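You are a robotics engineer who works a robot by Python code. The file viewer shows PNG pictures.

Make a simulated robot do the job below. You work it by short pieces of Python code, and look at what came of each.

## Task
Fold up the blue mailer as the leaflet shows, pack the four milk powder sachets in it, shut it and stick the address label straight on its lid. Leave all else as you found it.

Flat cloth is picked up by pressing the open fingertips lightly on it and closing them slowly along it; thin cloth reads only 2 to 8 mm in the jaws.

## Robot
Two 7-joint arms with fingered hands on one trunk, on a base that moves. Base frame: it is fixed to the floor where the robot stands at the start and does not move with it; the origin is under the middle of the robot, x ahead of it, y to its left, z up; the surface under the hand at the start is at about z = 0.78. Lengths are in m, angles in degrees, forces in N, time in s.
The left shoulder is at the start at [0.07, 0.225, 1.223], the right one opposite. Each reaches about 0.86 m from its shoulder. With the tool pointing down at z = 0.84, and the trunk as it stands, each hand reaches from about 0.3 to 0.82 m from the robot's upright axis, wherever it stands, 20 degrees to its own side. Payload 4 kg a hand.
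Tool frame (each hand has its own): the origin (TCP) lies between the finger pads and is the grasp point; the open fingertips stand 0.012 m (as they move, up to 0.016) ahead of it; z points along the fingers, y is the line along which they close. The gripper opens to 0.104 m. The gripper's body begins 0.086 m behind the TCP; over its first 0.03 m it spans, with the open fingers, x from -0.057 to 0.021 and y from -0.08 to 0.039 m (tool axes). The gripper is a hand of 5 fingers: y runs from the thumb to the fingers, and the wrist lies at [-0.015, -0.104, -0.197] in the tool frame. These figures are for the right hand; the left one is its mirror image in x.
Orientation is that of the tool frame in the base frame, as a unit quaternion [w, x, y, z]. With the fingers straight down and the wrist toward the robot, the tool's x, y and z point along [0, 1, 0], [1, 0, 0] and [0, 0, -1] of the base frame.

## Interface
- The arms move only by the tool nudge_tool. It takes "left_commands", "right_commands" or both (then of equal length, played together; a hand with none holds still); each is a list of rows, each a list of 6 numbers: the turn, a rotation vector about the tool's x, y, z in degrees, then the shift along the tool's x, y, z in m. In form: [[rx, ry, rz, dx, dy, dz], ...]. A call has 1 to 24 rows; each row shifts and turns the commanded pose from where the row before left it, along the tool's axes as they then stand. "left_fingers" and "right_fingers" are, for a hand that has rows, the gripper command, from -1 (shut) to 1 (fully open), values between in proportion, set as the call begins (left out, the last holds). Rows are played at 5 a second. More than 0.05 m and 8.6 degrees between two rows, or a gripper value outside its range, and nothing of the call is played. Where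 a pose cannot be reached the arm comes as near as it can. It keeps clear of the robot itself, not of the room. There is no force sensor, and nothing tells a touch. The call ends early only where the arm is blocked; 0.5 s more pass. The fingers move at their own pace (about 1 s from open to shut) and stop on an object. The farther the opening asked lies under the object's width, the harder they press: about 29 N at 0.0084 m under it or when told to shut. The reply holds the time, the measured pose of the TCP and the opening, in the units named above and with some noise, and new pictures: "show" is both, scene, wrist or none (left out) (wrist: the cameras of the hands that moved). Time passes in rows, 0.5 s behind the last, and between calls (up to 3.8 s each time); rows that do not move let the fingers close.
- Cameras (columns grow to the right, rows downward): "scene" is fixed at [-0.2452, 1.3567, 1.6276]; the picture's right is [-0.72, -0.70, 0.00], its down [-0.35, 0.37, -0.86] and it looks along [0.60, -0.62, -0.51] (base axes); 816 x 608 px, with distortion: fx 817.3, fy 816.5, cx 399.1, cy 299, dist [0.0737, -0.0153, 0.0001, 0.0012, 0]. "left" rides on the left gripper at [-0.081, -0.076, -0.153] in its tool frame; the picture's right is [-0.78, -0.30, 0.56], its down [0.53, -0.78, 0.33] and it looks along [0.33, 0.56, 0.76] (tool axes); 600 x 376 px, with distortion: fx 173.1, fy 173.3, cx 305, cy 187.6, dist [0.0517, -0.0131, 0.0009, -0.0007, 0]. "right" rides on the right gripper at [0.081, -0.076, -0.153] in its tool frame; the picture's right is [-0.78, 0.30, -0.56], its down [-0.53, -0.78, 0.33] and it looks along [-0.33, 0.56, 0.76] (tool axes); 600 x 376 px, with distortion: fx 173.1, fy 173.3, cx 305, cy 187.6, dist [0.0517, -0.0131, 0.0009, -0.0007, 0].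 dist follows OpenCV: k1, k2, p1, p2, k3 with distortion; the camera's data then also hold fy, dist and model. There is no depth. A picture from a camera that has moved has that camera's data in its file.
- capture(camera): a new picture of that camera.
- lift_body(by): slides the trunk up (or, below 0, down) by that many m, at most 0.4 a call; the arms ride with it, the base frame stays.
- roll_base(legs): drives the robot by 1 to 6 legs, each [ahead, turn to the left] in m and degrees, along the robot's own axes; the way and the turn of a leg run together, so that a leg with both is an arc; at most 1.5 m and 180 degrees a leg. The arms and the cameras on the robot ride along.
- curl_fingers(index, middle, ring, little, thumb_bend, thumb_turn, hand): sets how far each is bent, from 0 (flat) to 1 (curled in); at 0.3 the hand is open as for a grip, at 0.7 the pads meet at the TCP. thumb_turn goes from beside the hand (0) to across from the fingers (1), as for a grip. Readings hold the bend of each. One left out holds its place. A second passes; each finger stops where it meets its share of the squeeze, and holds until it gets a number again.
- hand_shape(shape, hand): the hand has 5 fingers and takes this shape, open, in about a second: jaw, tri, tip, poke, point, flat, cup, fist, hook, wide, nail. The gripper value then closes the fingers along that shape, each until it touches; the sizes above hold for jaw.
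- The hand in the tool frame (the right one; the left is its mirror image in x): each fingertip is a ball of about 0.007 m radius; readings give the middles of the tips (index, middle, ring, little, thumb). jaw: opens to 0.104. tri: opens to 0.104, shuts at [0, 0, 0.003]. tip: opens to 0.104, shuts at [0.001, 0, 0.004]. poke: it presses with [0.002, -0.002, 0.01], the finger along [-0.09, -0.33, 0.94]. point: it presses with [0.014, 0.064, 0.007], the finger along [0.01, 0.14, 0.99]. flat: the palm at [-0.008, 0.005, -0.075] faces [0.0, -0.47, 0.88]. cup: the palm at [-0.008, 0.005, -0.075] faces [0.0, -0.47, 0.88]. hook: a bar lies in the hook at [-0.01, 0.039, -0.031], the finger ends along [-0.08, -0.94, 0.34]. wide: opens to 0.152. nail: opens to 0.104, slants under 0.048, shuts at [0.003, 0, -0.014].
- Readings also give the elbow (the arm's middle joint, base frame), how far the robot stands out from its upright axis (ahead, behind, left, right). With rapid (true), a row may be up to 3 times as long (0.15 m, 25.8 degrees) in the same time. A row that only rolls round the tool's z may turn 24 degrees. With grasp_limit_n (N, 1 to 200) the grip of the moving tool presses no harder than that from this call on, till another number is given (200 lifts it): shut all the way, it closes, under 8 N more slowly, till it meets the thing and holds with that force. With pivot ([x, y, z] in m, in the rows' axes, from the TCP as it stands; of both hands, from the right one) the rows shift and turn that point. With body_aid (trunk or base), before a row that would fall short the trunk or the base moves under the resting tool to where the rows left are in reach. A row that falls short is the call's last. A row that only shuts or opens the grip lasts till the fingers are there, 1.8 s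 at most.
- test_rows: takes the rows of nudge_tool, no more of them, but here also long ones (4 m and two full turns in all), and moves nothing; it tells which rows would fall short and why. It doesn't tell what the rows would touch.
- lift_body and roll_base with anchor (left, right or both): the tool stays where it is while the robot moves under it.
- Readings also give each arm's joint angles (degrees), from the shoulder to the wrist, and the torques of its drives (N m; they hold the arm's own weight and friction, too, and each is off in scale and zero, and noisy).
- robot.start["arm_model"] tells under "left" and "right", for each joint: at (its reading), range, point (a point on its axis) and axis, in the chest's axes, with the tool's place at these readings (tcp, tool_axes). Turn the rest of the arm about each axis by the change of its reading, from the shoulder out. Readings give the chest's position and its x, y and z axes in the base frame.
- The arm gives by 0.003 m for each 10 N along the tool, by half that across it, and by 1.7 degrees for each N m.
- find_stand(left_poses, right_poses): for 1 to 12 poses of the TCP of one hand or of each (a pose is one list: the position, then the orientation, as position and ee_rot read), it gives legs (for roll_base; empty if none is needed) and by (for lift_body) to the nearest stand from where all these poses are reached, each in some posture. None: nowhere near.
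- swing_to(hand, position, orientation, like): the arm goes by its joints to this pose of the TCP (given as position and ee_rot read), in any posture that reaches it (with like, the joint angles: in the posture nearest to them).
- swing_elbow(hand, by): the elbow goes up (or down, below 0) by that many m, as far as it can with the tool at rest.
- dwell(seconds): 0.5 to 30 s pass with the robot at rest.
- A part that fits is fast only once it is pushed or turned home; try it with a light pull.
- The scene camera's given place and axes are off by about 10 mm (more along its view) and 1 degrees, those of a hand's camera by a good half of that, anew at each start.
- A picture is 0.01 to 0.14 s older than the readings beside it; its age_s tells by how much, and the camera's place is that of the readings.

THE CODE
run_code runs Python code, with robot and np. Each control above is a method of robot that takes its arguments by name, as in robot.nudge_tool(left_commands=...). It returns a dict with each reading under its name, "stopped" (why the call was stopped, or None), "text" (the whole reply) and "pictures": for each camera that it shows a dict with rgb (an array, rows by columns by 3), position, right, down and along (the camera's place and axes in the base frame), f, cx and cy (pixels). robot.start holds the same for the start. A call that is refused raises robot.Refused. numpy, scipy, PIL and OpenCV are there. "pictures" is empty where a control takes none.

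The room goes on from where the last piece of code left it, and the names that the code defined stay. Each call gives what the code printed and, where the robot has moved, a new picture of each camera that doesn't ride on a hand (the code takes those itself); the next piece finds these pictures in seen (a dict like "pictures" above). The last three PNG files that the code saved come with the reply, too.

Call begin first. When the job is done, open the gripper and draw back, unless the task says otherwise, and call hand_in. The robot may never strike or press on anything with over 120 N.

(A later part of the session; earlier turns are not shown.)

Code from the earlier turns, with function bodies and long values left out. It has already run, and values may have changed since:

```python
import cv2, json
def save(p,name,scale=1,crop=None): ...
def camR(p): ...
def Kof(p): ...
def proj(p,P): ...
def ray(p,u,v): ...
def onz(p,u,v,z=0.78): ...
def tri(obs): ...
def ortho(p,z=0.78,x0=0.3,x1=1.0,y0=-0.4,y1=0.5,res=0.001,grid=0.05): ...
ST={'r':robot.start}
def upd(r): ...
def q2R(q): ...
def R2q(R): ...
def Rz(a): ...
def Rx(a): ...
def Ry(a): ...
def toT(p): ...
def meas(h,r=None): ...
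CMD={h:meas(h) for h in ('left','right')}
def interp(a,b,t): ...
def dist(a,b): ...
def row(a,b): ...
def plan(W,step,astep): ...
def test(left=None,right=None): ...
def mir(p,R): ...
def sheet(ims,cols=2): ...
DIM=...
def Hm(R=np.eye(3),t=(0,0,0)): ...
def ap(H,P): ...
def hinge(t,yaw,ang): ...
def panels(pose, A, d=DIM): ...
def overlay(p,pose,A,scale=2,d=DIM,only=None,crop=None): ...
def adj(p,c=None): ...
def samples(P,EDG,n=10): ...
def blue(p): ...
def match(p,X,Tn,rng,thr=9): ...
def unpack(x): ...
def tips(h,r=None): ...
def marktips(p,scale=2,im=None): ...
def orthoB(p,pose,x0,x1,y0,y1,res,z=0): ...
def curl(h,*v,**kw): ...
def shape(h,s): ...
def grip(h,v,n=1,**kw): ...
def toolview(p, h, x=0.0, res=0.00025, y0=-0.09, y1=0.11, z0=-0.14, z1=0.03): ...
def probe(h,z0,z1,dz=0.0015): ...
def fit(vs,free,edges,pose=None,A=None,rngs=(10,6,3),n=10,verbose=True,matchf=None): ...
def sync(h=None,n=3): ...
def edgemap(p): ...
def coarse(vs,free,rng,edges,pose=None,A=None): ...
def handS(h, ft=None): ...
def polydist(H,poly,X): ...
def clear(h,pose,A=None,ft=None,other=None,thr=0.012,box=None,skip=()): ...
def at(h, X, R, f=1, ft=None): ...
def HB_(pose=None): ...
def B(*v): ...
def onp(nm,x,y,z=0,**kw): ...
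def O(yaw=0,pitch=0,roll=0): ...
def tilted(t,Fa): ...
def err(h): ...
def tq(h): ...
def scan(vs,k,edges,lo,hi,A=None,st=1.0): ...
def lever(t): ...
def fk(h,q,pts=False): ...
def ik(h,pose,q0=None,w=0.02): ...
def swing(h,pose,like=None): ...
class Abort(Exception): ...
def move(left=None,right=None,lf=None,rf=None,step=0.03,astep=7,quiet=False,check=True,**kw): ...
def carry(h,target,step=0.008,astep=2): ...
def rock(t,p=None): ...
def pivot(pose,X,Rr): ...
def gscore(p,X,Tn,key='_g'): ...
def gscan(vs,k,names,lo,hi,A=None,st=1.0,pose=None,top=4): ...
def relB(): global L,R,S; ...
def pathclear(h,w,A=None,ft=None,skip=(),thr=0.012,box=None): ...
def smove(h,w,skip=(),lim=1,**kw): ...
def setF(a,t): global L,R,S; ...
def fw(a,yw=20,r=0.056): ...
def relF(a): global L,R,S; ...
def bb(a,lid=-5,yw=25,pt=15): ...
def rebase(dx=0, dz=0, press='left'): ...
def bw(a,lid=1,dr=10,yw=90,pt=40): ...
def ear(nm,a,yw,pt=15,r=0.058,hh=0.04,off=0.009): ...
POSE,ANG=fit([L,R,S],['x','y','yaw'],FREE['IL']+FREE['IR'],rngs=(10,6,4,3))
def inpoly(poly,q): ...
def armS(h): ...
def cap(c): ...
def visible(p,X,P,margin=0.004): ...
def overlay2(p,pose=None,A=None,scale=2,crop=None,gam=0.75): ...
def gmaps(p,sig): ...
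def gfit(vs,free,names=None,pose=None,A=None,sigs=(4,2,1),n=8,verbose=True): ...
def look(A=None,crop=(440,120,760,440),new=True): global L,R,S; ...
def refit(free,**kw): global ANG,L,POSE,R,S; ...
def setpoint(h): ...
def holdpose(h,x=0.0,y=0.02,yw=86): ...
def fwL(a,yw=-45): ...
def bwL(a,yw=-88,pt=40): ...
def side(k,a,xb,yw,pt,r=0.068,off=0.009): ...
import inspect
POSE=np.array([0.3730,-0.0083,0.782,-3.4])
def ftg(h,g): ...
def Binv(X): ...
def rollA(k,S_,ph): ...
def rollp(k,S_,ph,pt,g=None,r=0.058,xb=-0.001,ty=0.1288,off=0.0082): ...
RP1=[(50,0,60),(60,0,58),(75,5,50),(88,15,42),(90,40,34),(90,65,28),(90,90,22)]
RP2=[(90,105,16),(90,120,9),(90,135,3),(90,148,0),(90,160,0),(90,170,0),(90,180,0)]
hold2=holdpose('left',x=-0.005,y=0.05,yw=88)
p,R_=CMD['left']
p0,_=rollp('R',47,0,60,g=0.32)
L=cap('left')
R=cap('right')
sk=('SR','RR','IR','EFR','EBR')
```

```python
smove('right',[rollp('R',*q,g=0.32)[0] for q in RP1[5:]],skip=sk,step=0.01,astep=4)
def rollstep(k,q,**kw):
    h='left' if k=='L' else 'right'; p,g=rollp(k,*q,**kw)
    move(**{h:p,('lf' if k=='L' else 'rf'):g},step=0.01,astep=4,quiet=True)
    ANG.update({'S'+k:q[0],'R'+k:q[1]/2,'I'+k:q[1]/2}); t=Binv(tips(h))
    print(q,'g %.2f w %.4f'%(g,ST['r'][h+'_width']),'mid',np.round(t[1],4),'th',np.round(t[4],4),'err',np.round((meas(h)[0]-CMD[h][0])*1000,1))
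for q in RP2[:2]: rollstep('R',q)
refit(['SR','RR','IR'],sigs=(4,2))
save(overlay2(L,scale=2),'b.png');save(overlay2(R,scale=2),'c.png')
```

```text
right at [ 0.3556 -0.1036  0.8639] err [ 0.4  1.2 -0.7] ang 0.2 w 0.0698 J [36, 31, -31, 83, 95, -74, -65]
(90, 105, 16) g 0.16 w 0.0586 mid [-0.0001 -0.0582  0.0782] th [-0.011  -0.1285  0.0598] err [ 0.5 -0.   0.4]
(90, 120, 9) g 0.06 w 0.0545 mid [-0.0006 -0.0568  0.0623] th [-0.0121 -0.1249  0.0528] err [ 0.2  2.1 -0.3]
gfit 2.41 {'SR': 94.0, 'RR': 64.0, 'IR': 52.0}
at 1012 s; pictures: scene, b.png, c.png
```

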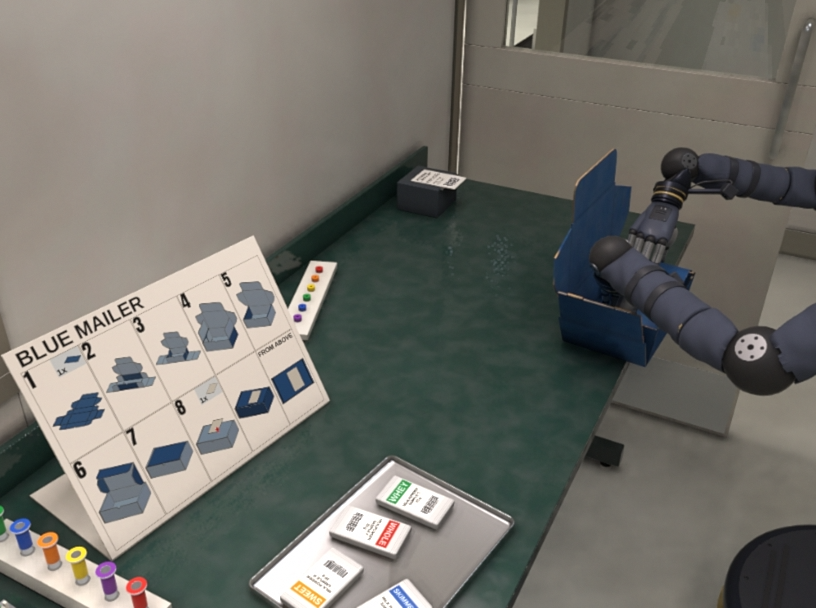

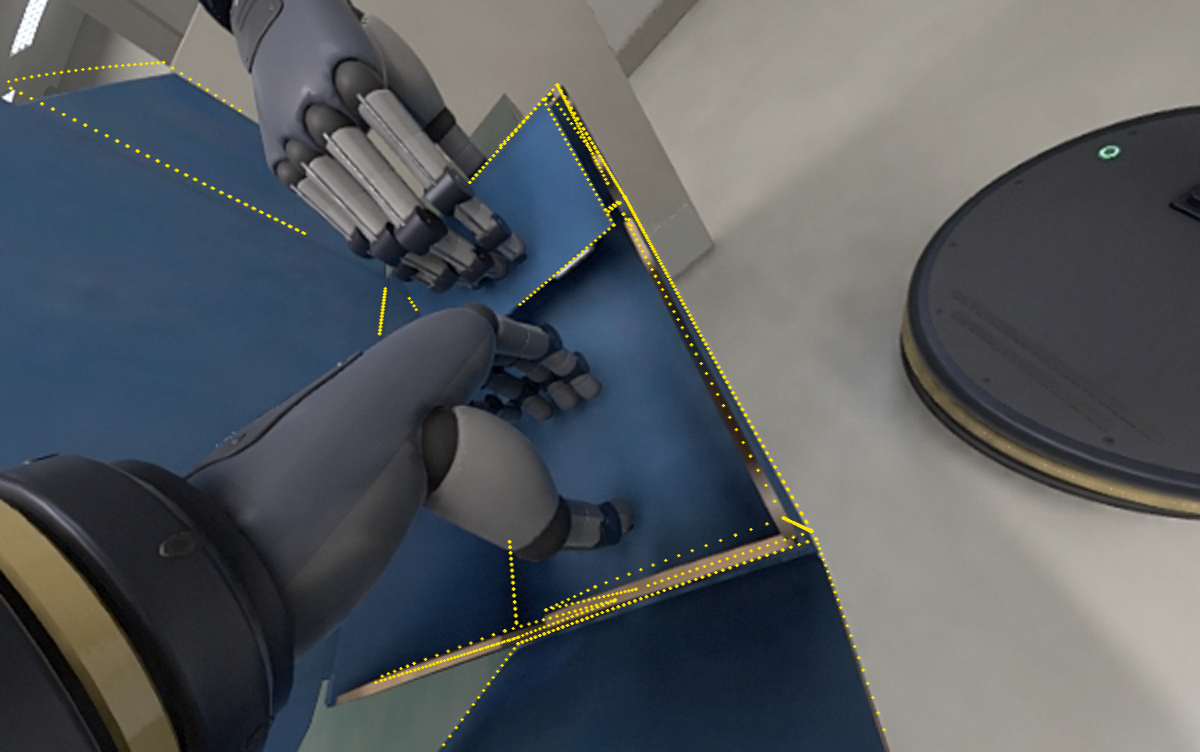

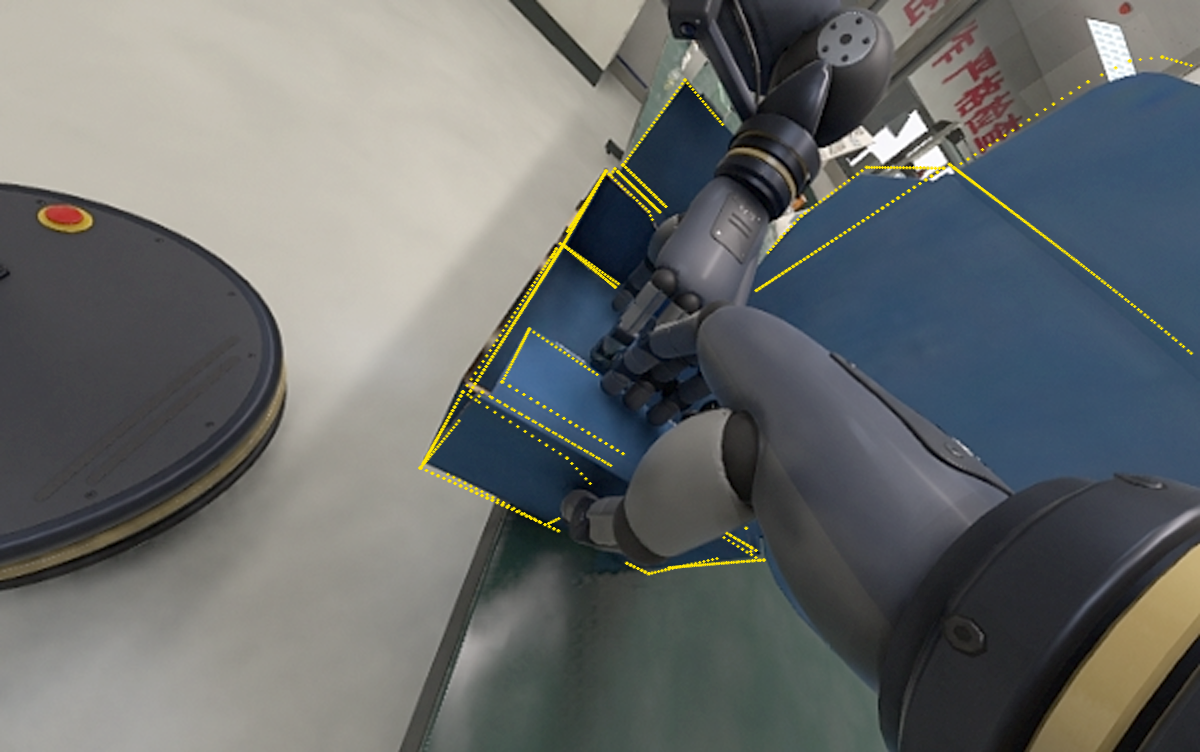

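```python
ANG.update(SR=90,RR=60,IR=60)
refit(['x','y','yaw','RR','IR'],sigs=(3,1.5))
for q in RP2[2:5]: rollstep('R',q,ty=0.130)
refit(['x','y','yaw','SR','IR'],sigs=(3,1.5))
save(overlay2(L,scale=3,crop=(150,0,400,220)),'b.png');save(overlay2(R,scale=2),'c.png')
```

```text
gfit 2.79 {'x': 0.3734, 'y': -0.0068, 'yaw': -3.8, 'RR': 68.2, 'IR': 55.5}
(90, 135, 3) g -0.07 w 0.0457 mid [ 0.0005 -0.0653  0.049 ] th [-0.0104 -0.1252  0.0465] err [ 1.6  0.8 -0.1]
(90, 148, 0) g -0.24 w 0.0381 mid [ 0.0008 -0.0807  0.0403] th [-0.0098 -0.126   0.0415] err [ 2.3 -2.9  1.4]
(90, 160, 0) g -0.43 w 0.0288 mid [ 0.0009 -0.0901  0.0358] th [-0.0103 -0.1241  0.0364] err [ 2.2 -2.5  3. ]
gfit 2.89 {'x': 0.373, 'y': -0.0042, 'yaw': -4.0, 'SR': 85.9, 'IR': 73.2}
at 1015 s; pictures: scene, b.png, c.png
```

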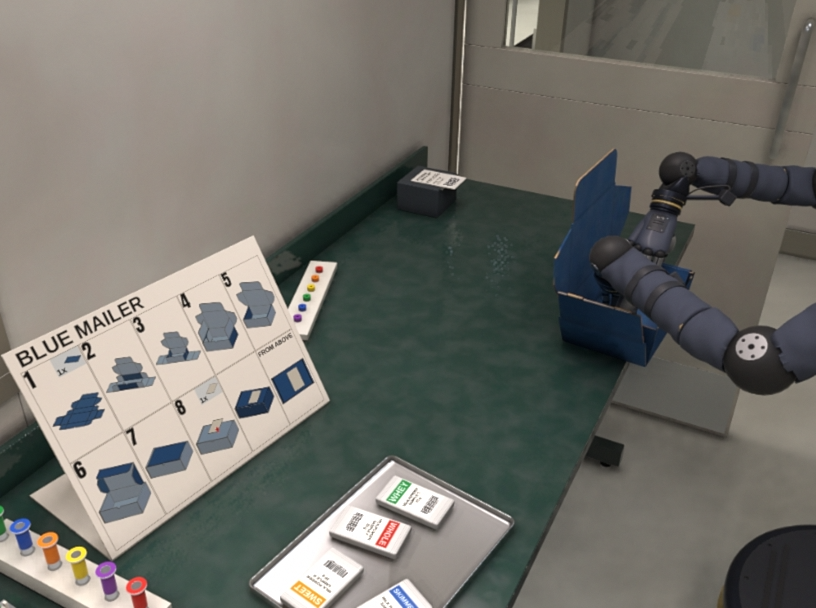

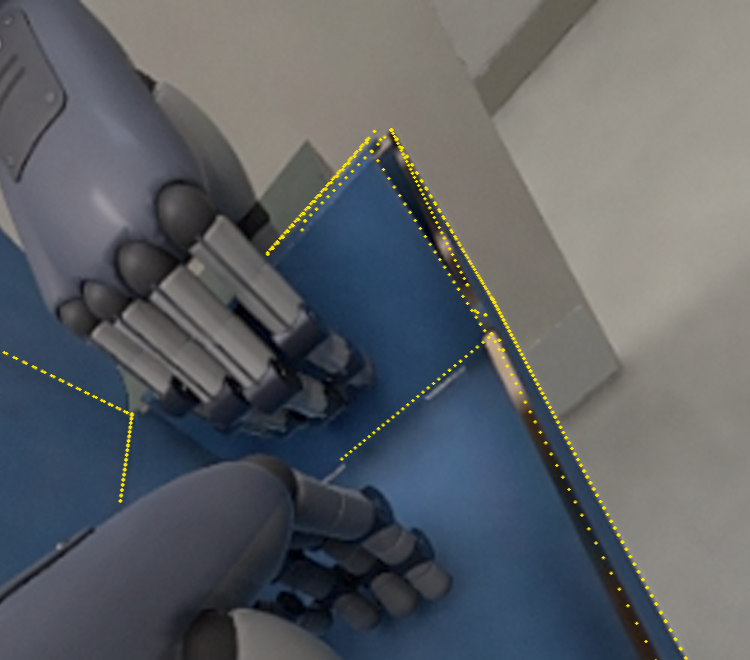

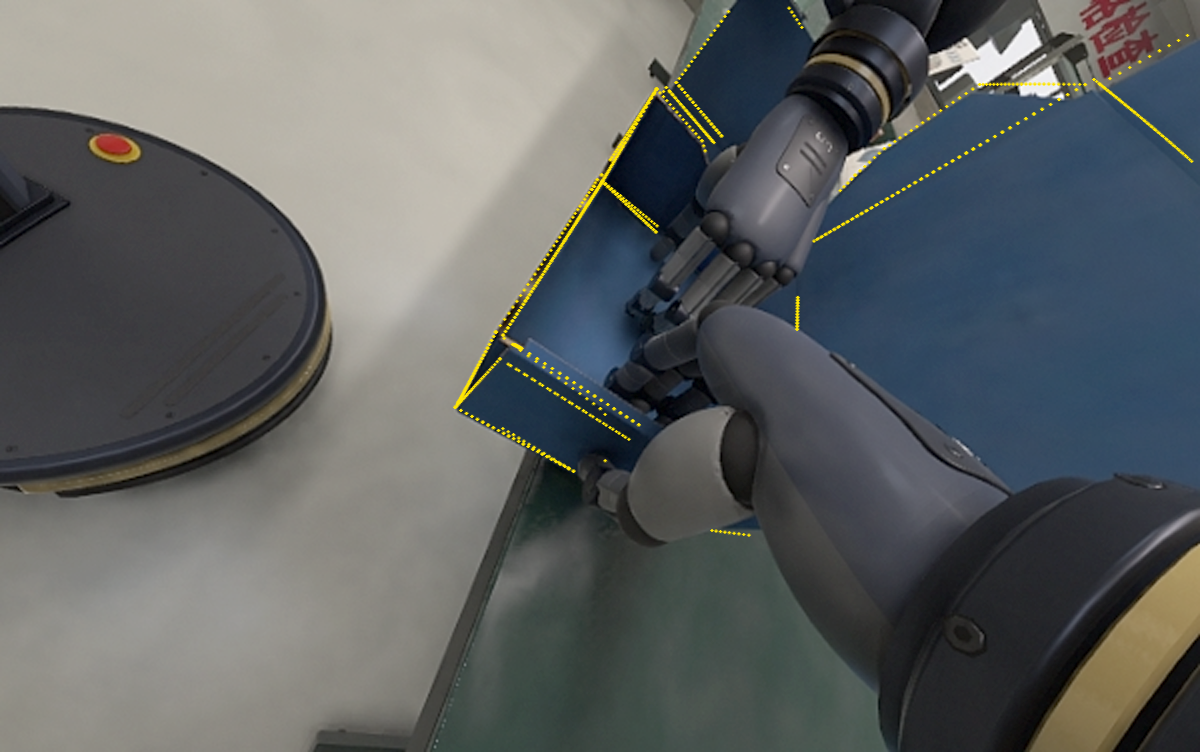

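```python
def enh(p,crop,scale=5,gam=0.6):
    im=p['rgb'][crop[1]:crop[3],crop[0]:crop[2]]; im=cv2.resize(im,None,fx=scale,fy=scale,interpolation=cv2.INTER_CUBIC)
    return np.clip(255*(im/255.)**gam,0,255).astype(np.uint8)
a=enh(L,(220,20,360,190))
print(tq('right'),tq('left'))
POSE=np.array([0.373,-0.005,0.782,-3.9])
rollstep('R',(90,170,0),ty=0.1295,r=0.055)
L=cap('left'); b=enh(L,(220,20,360,190))
print(tq('right'),tq('left'))
save(np.hstack([a,b]),'b.png')
```

```text
[12.83 -1.25  3.38  5.17  1.03  1.08 -0.09] [ 8.22  0.1   1.58  1.7  -0.36 -0.05 -0.06]
(90, 170, 0) g -0.63 w 0.0245 mid [ 0.001  -0.0959  0.035 ] th [-0.0107 -0.1278  0.0367] err [ 1.8 -1.5  4.9]
[12.17  0.07  3.24  3.79  0.76  0.54 -0.11] [ 8.39  0.5   1.39  1.08 -0.42 -0.05 -0.15]
at 1016 s; pictures: scene, b.png
```

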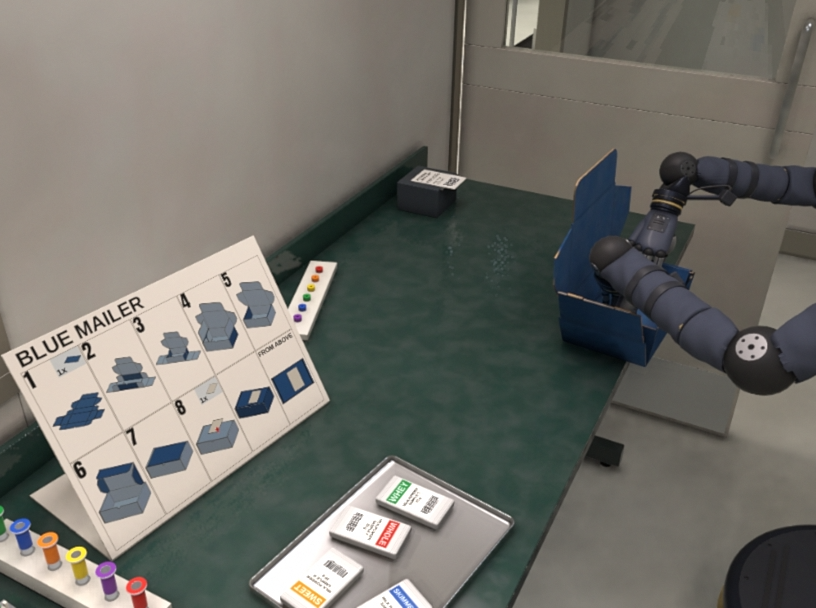

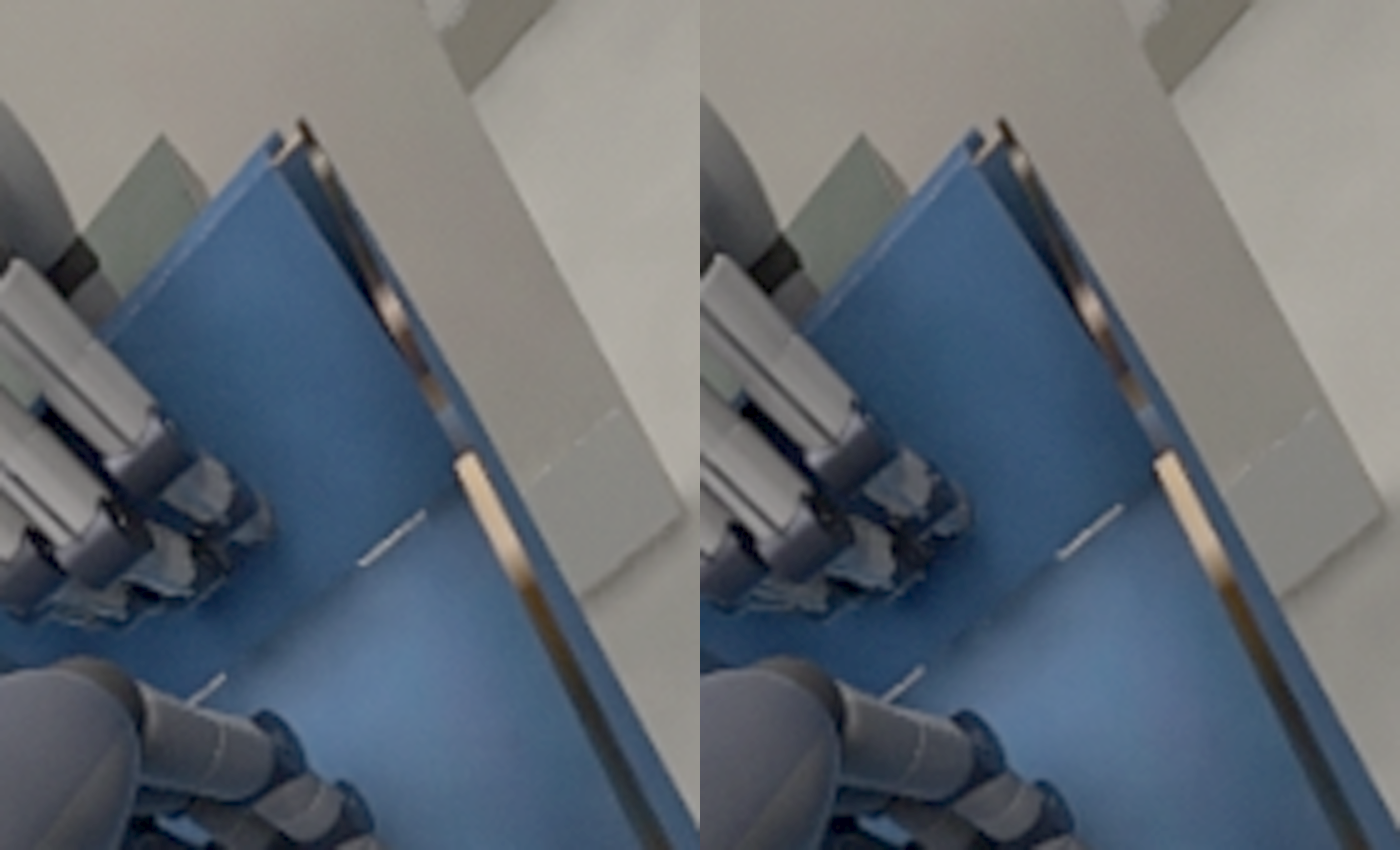

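```python
def px(crop,scale,u,v): return np.array([crop[0]+(u+.5)/scale-.5,crop[1]+(v+.5)/scale-.5])
c=(220,20,360,190)
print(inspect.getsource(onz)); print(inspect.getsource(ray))
for nm,(u,v) in dict(tab1a=(1122-700,510),tab1b=(1058-700,560),tab2a=(922-700,672)).items():
    for z in (0.783,0.786): print(nm,z,np.round(Binv(onz(L,px(c,5,u,v),z)),4))
R=cap('right')
def onplane(p,uv,X0,n):
    d=np.ravel(ray(p,uv)); o=np.array(p['position']); return o+d*((X0-o)@n)/(d@n)
nx=HB_()[:3,0]
for nm,(u,v) in dict(rim_outer=(972-700,130),rim_inner=(970-700,165),edge=(1150-700,440)).items():
    print(nm,np.round(Binv(onplane(L,px(c,5,u,v),B(-0.0735,0,0),nx)),4))
save(enh(R,(215,140,345,260),7),'c.png')
```

```text
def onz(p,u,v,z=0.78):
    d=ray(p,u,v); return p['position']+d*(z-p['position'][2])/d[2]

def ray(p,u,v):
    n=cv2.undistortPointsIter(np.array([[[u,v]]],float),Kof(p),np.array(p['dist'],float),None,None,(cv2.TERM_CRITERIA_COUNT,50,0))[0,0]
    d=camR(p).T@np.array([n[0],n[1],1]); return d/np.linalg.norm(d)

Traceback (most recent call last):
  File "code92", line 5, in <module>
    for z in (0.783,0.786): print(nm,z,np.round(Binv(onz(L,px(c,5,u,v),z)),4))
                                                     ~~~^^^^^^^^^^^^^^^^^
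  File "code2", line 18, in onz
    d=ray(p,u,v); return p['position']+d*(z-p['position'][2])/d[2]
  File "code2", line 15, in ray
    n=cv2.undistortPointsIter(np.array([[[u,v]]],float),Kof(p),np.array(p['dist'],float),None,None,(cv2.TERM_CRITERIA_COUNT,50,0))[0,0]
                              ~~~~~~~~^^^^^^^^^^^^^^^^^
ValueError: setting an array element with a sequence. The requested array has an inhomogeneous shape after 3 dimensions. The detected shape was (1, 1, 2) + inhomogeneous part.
at 1016 s; pictures: none, as the robot has not moved
```

```python
for nm,(u,v) in dict(tab1a=(1122-700,510),tab1b=(1058-700,560),tab2a=(922-700,672)).items():
    for z in (0.783,0.786): print(nm,z,np.round(Binv(onz(L,*px(c,5,u,v),z)),4))
R=cap('right')
def onplane(p,uv,X0,n):
    d=np.ravel(ray(p,*uv)); o=np.array(p['position']); return o+d*((X0-o)@n)/(d@n)
nx=HB_()[:3,0]
print(Binv(L['position']),Binv(R['position']))
for nm,(u,v) in dict(rim_outer=(972-700,130),rim_inner=(970-700,165),edge=(1150-700,440)).items():
    print(nm,np.round(Binv(onplane(L,px(c,5,u,v),B(-0.0735,0,0),nx)),4))
save(enh(R,(215,140,345,260),7),'c.png')
```

```text
tab1a 0.783 [[-0.0514 -0.0923  0.001 ]]
tab1a 0.786 [[-0.0523 -0.0882  0.004 ]]
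tab1b 0.783 [[-0.0273 -0.0933  0.001 ]]
tab1b 0.786 [[-0.0287 -0.0892  0.004 ]]
tab2a 0.783 [[ 0.0308 -0.093   0.001 ]]
tab2a 0.786 [[ 0.0283 -0.0889  0.004 ]]
[[-0.0961  0.1203  0.1574]] [[-0.0854 -0.1822  0.1852]]
rim_outer [[-0.0735 -0.1554  0.07  ]]
rim_inner [[-0.0735 -0.1022  0.083 ]]
edge [[-0.0735 -0.0595  0.0348]]
at 1016 s; pictures: c.png
```

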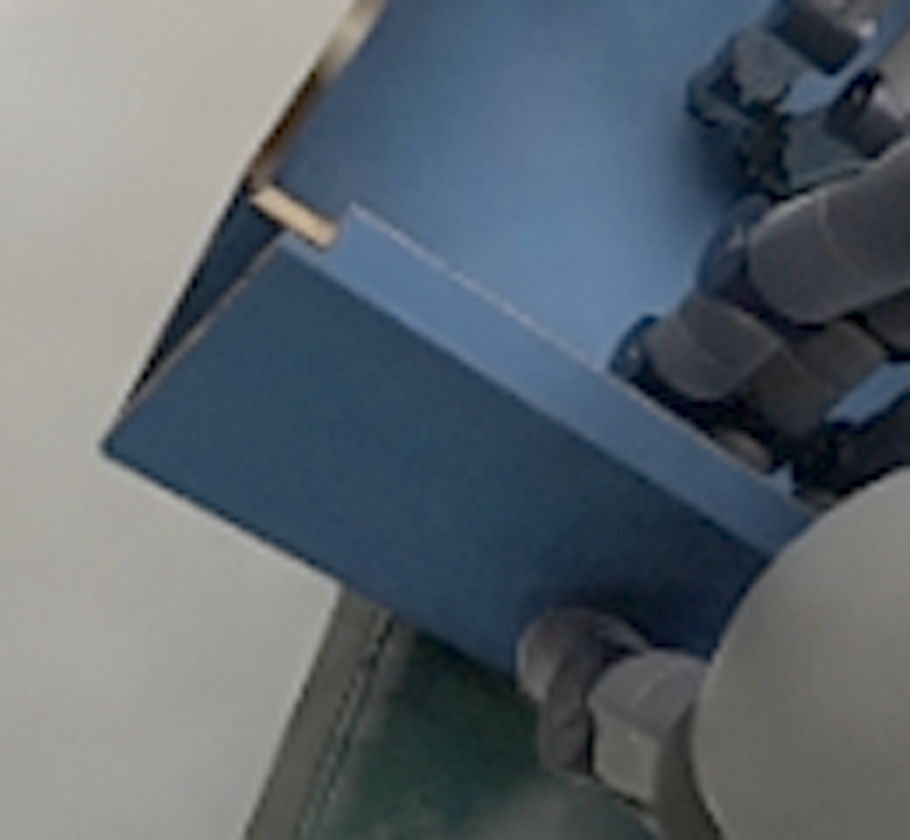

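```python
p,R_=CMD['right']
def rep(h):
    t=Binv(tips(h)); print('w %.4f'%ST['r'][h+'_width'],'idx',np.round(t[0],4),'mid',np.round(t[1],4),'ring',np.round(t[2],4),'th',np.round(t[4],4),'err',np.round((meas(h)[0]-CMD[h][0])*1000,1))
move(right=(p+[0,-0.001,0.007],R_),step=0.004,quiet=True); rep('right')
L=cap('left'); a=enh(L,(220,20,360,190))
move(right=(p+[0,-0.003,0.007],R_),rf=-0.8,step=0.001,quiet=True); rep('right')
L=cap('left'); b=enh(L,(220,20,360,190))
save(np.hstack([a,b]),'b.png')
R=cap('right');save(enh(R,(215,140,345,260),7),'c.png')
```

```text
w 0.0234 idx [-0.0157 -0.0973  0.0351] mid [-0.0006 -0.0975  0.0343] ring [ 0.0174 -0.0977  0.0391] th [-0.0091 -0.1288  0.0359] err [ 2.5 -1.7 -2.5]
w 0.0157 idx [-0.0163 -0.1078  0.0352] mid [ 0.     -0.1068  0.0358] ring [ 0.0157 -0.1067  0.0395] th [-0.0116 -0.127   0.038 ] err [ 0.5 -3.7 -2.8]
at 1018 s; pictures: scene, b.png, c.png
```

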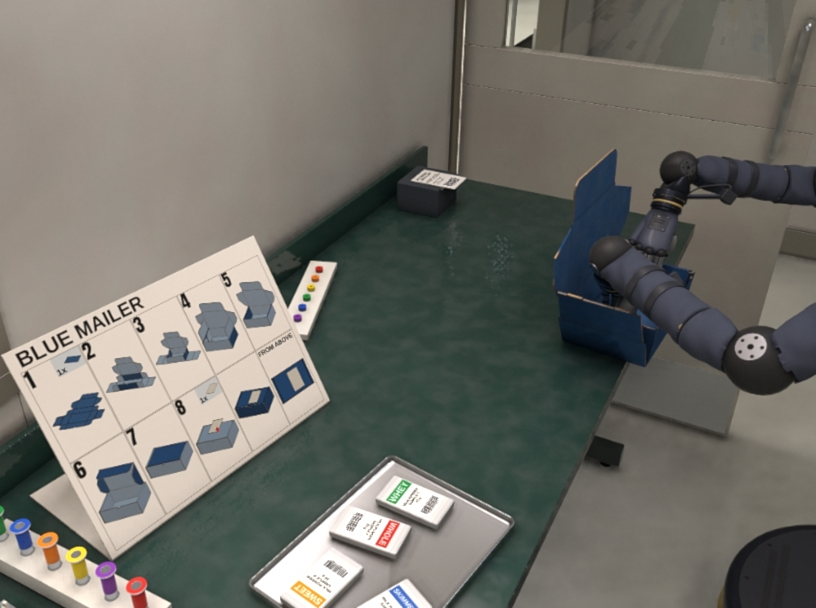

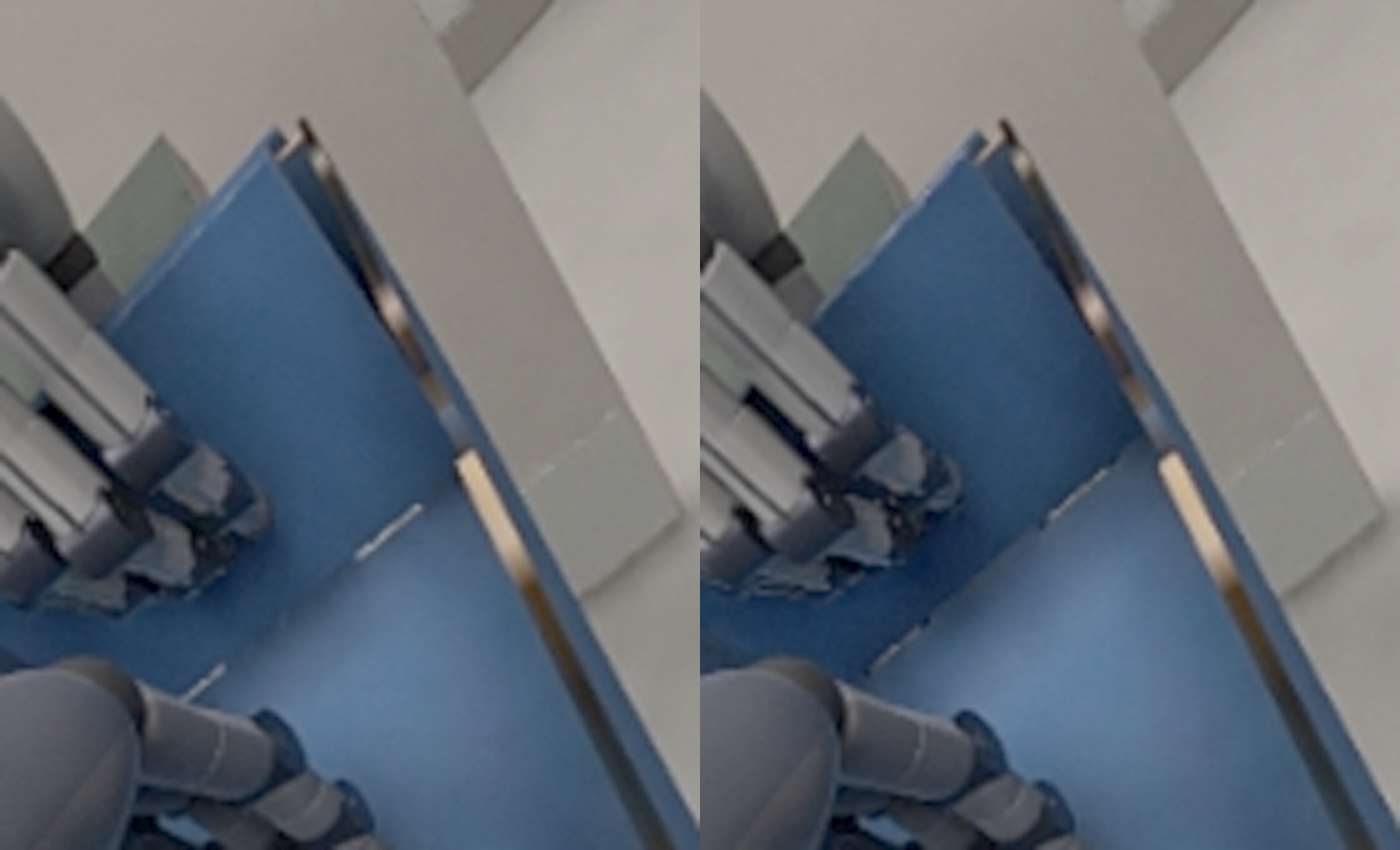

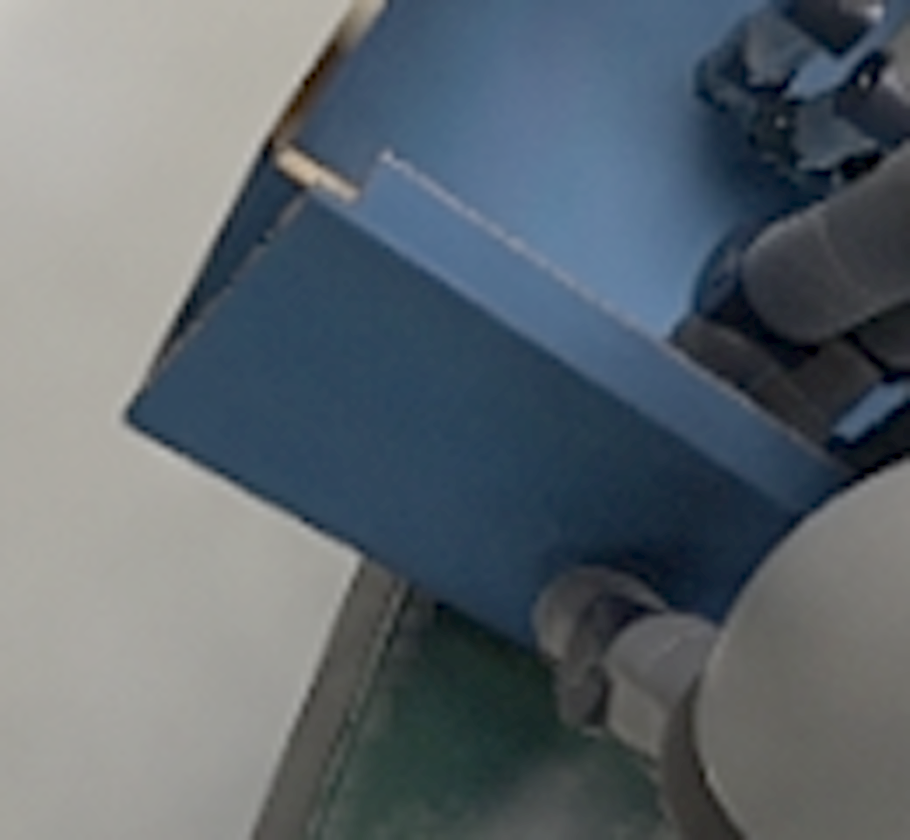

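```python
p,R_=CMD['right']
move(right=(p+[0,-0.002,-0.004],R_),rf=-1,step=0.002,quiet=True); rep('right')
move(right=(p+[0,-0.002,-0.008],R_),step=0.002,quiet=True); rep('right')
upd(robot.dwell(seconds=8))
L=cap('left'); a=enh(L,(220,20,360,190))
move(right=(p+[0,-0.002,-0.003],R_),step=0.003,quiet=True); rep('right')
grip('right',-0.3,4); rep('right')
upd(robot.dwell(seconds=1))
L=cap('left'); b=enh(L,(220,20,360,190))
save(np.hstack([a,b]),'b.png')
R=cap('right');save(enh(R,(215,140,345,260),7),'c.png')
```

```text
w 0.0125 idx [-0.0155 -0.1078  0.0347] mid [-0.0002 -0.1085  0.0352] ring [ 0.0173 -0.1071  0.039 ] th [-0.0115 -0.127   0.0371] err [ 0.4 -1.6  1.5]
w 0.0123 idx [-0.0154 -0.1078  0.0342] mid [-0.0001 -0.1085  0.0347] ring [ 0.0174 -0.1071  0.0386] th [-0.0119 -0.126   0.0368] err [ 0.5 -1.6  5. ]
w 0.0112 idx [-0.017  -0.1071  0.0341] mid [ 0.0007 -0.1072  0.0367] ring [ 0.0178 -0.1073  0.0398] th [-0.009  -0.1255  0.0361] err [ 2.2 -0.5  0.7]
w 0.0359 idx [-0.0166 -0.091   0.0323] mid [ 0.001  -0.0911  0.032 ] ring [ 0.0169 -0.0913  0.0358] th [-0.0105 -0.1421  0.0331] err [ 0.9  1.4 -1. ]
at 1031 s; pictures: scene, b.png, c.png
```

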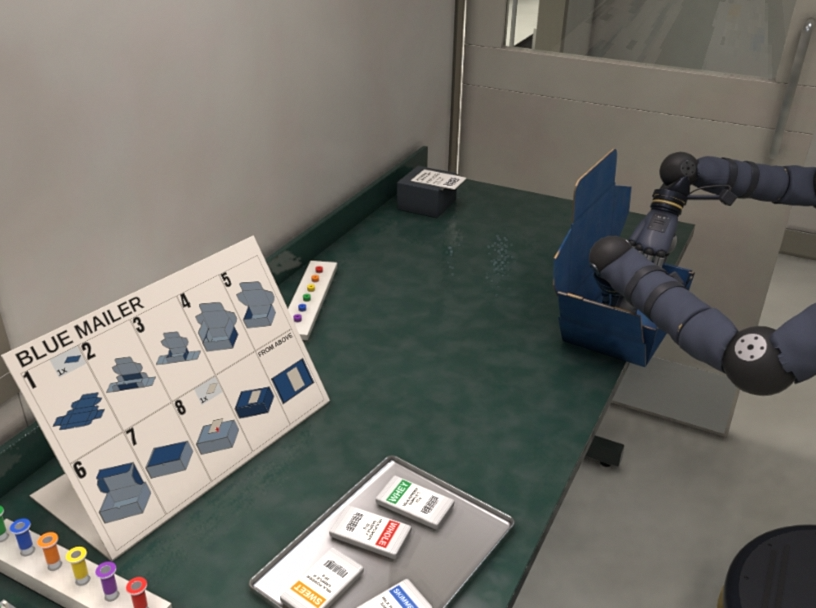

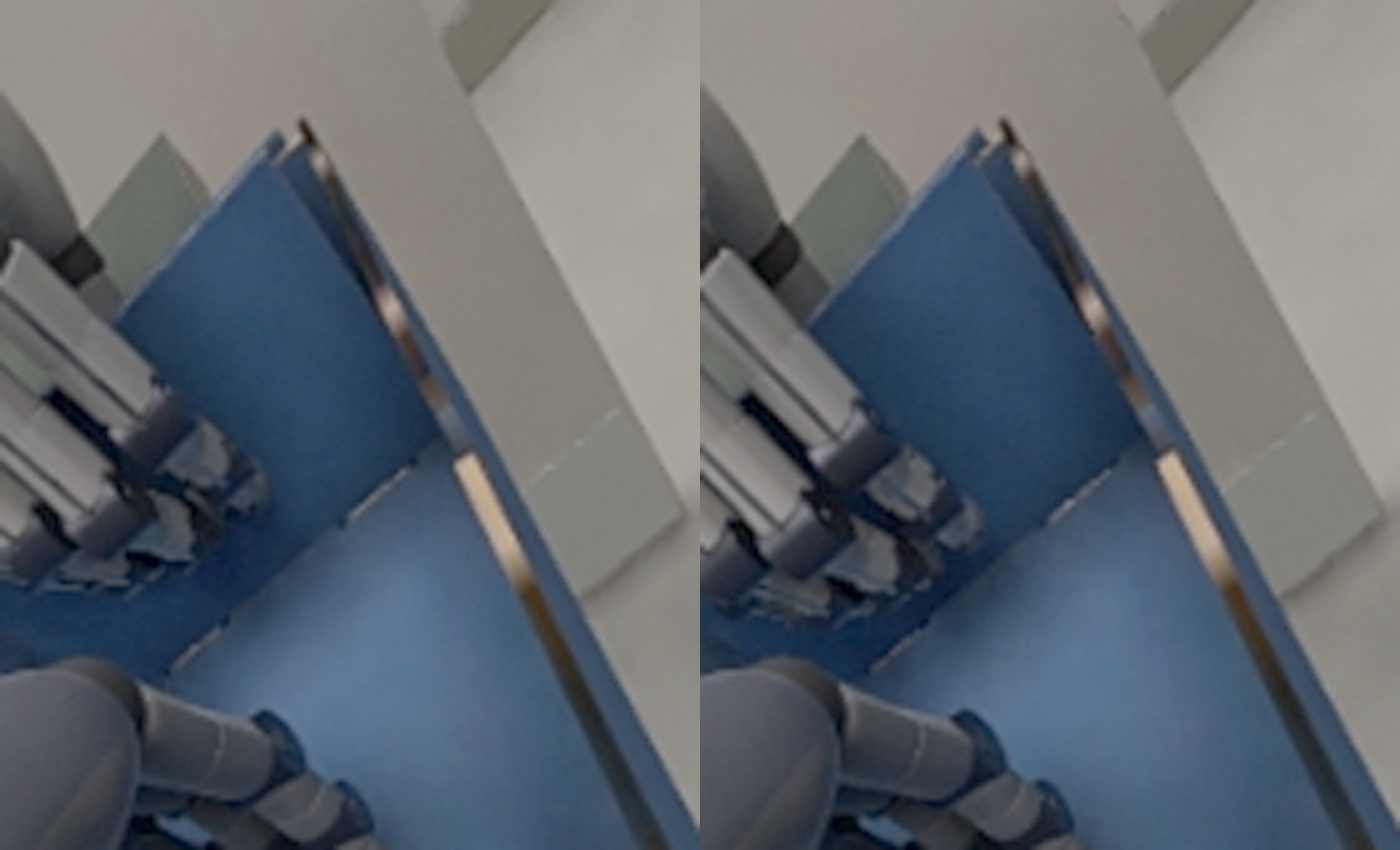

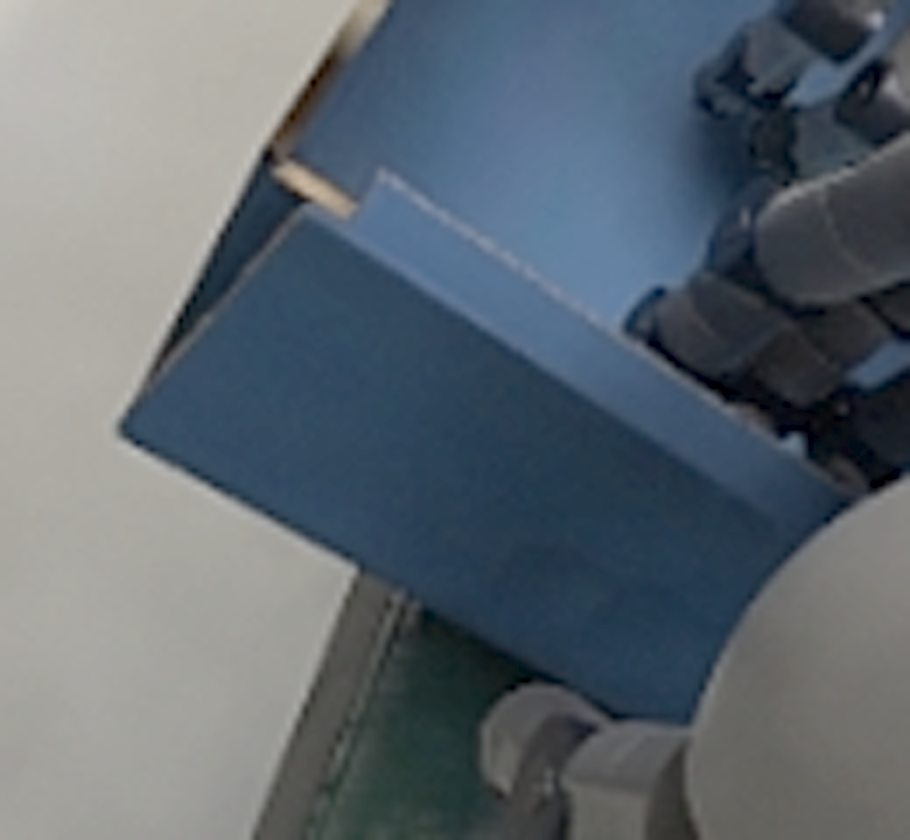

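```python
ANG.update(SR=90,RR=90,IR=90,EFR=90,EBR=90)
p,R_=CMD['right']
smove('right',[(p+[0,0,0.09],R_),(np.array([0.30,-0.20,0.95]),O(70,15))],skip=('SR','RR','IR','EFR','EBR'),step=0.025)
refit(['x','y','yaw','F','B','SR','Lid'],sigs=(3,1.5))
print(POSE,ANG)
save(overlay2(L,scale=2),'b.png');save(overlay2(R,scale=4,crop=(190,40,400,240)),'c.png')
```

```text
right at [ 0.2999 -0.2003  0.9487] err [-0.1 -0.3 -1.3] ang 0.3 w 0.0359 J [28, 53, -20, 110, 94, -70, -38]
gfit 2.78 {'x': 0.3723, 'y': -0.0065, 'yaw': -4.0, 'F': 86.0, 'B': 87.1, 'SR': 103.1, 'Lid': -1.0}
[ 0.3723 -0.0065  0.782  -4.0125] {'F': 86.0, 'B': 87.125, 'Lid': -1.0, 'T': 0, 'DL': 0, 'DR': 6.5, 'EFL': 90.625, 'EFR': 90, 'EBL': 89.875, 'EBR': 90, 'SL': 60.375, 'SR': 103.125, 'RL': 0, 'RR': 90, 'IL': 0, 'IR': 90}
at 1033 s; pictures: scene, b.png, c.png
```

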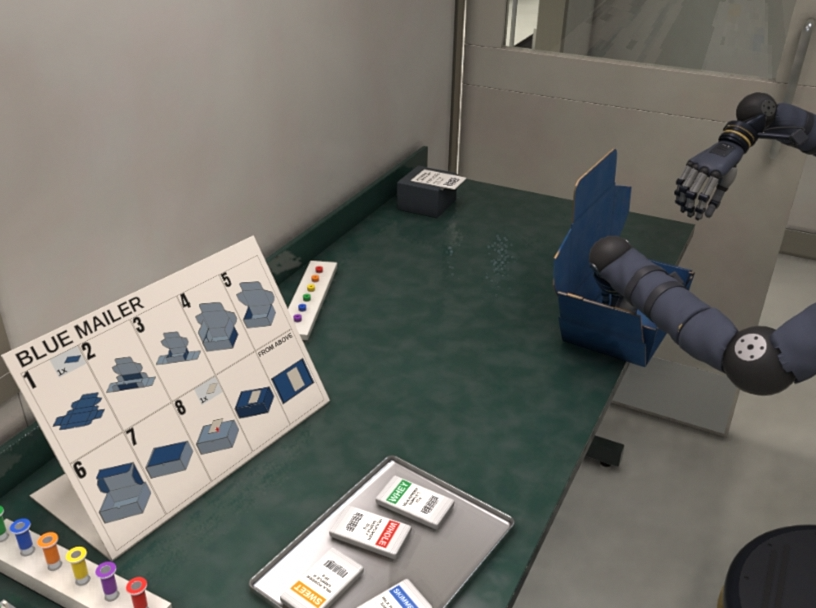

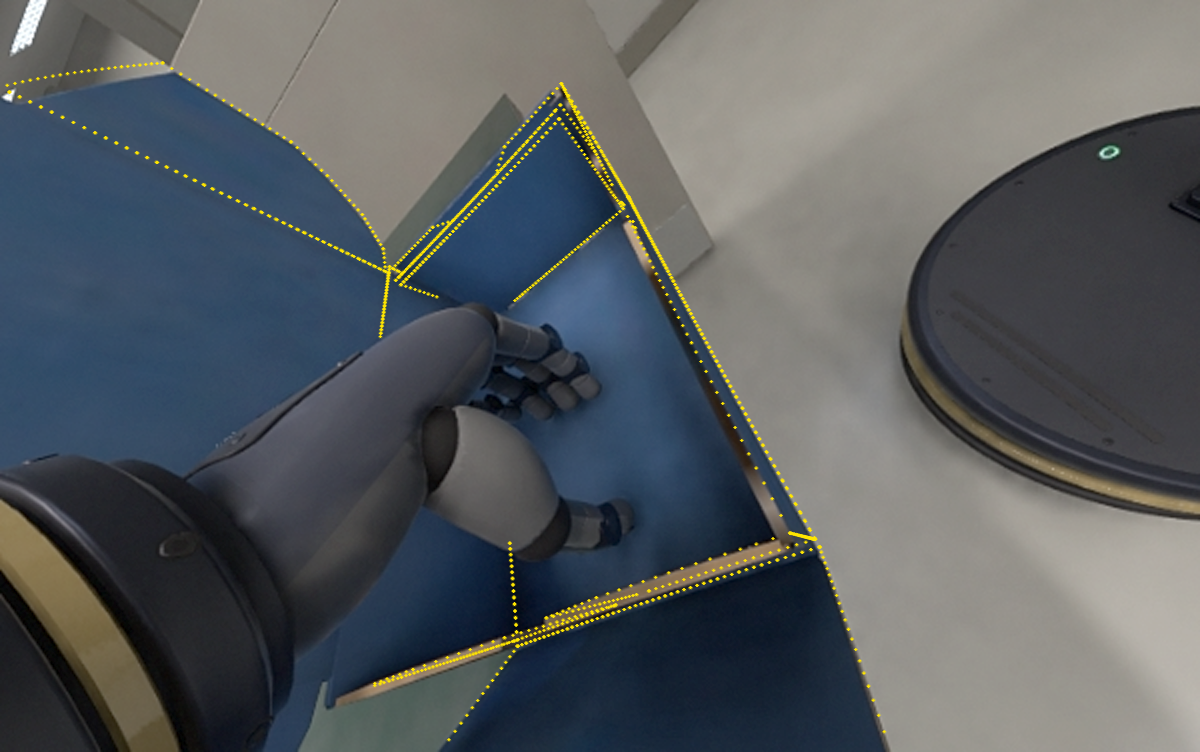

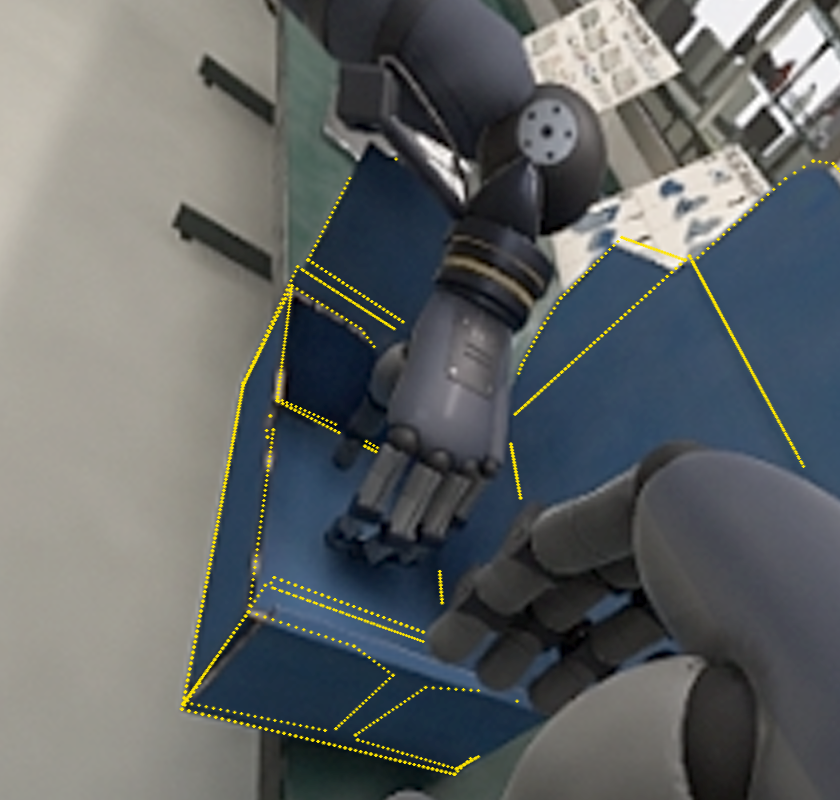

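```python
ANG.update(SR=90,Lid=0,F=86.5)
HIDE={'EFR','EBR'}
if 'panels0' not in globals(): panels0=panels
def panels(pose,A,d=DIM):
    P=panels0(pose,A,d); return {k:v for k,v in P.items() if k not in HIDE}
p,R_=CMD['left']
move(left=(p+[0,-0.004,0.025],R_),step=0.008,quiet=True)
smove('left',[(p+[-0.003,-0.02,0.12],R_),(p+[-0.01,0.0,0.21],R_),(np.array([0.34,0.30,1.02]),O(-85,15))],step=0.03)
grip('right',0.1,3)
hold2=holdpose('right',x=-0.005,y=0.047,yw=88)
smove('right',[(hold2[0]+[-0.005,0.005,0.15],hold2[1]),(hold2[0]+[0,0,0.015],hold2[1])],step=0.03)
refit(['x','y','yaw','SL'],sigs=(3,1.5))
print(POSE,ANG)
save(overlay2(L,scale=2),'b.png');save(overlay2(R,scale=2),'c.png')
```

```text
left at [0.3374 0.3014 1.0211] err [-2.6  1.4  1.1] ang 0.2 w 0.0564 J [50, 52, -25, 83, 110, -95, -61]
near {'IR': ('th2', 12, 0.96), 'RR': ('th1', 12, 1.0)}
right at [ 0.3657 -0.0514  0.8079] err [ 1.7  1.6 -0.1] ang 0.1 w 0.0563 J [45, 23, -48, 81, 73, -73, -47]
Traceback (most recent call last):
  File "code97", line 12, in <module>
    refit(['x','y','yaw','SL'],sigs=(3,1.5))
    ~~~~~^^^^^^^^^^^^^^^^^^^^^^^^^^^^^^^^^^^
  File "code68", line 85, in refit
    L=cap('left');R=cap('right');S=cap('scene'); POSE,ANG=gfit([L,R,S],free,**kw)
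                                                          ~~~~^^^^^^^^^^^^^^^^^^^
  File "code68", line 54, in gfit
    P=panels(*un(x)); X,_=samples(P,E,n); V=[visible(p,X,P) for p in vs]
                          ~~~~~~~^^^^^^^
  File "code8", line 59, in samples
    H,poly=P[nm]; a=np.array(poly[i]);b=np.array(poly[(i+1)%len(poly)])
           ~^^^^
KeyError: 'EFR'
at 1043 s; pictures: scene
```

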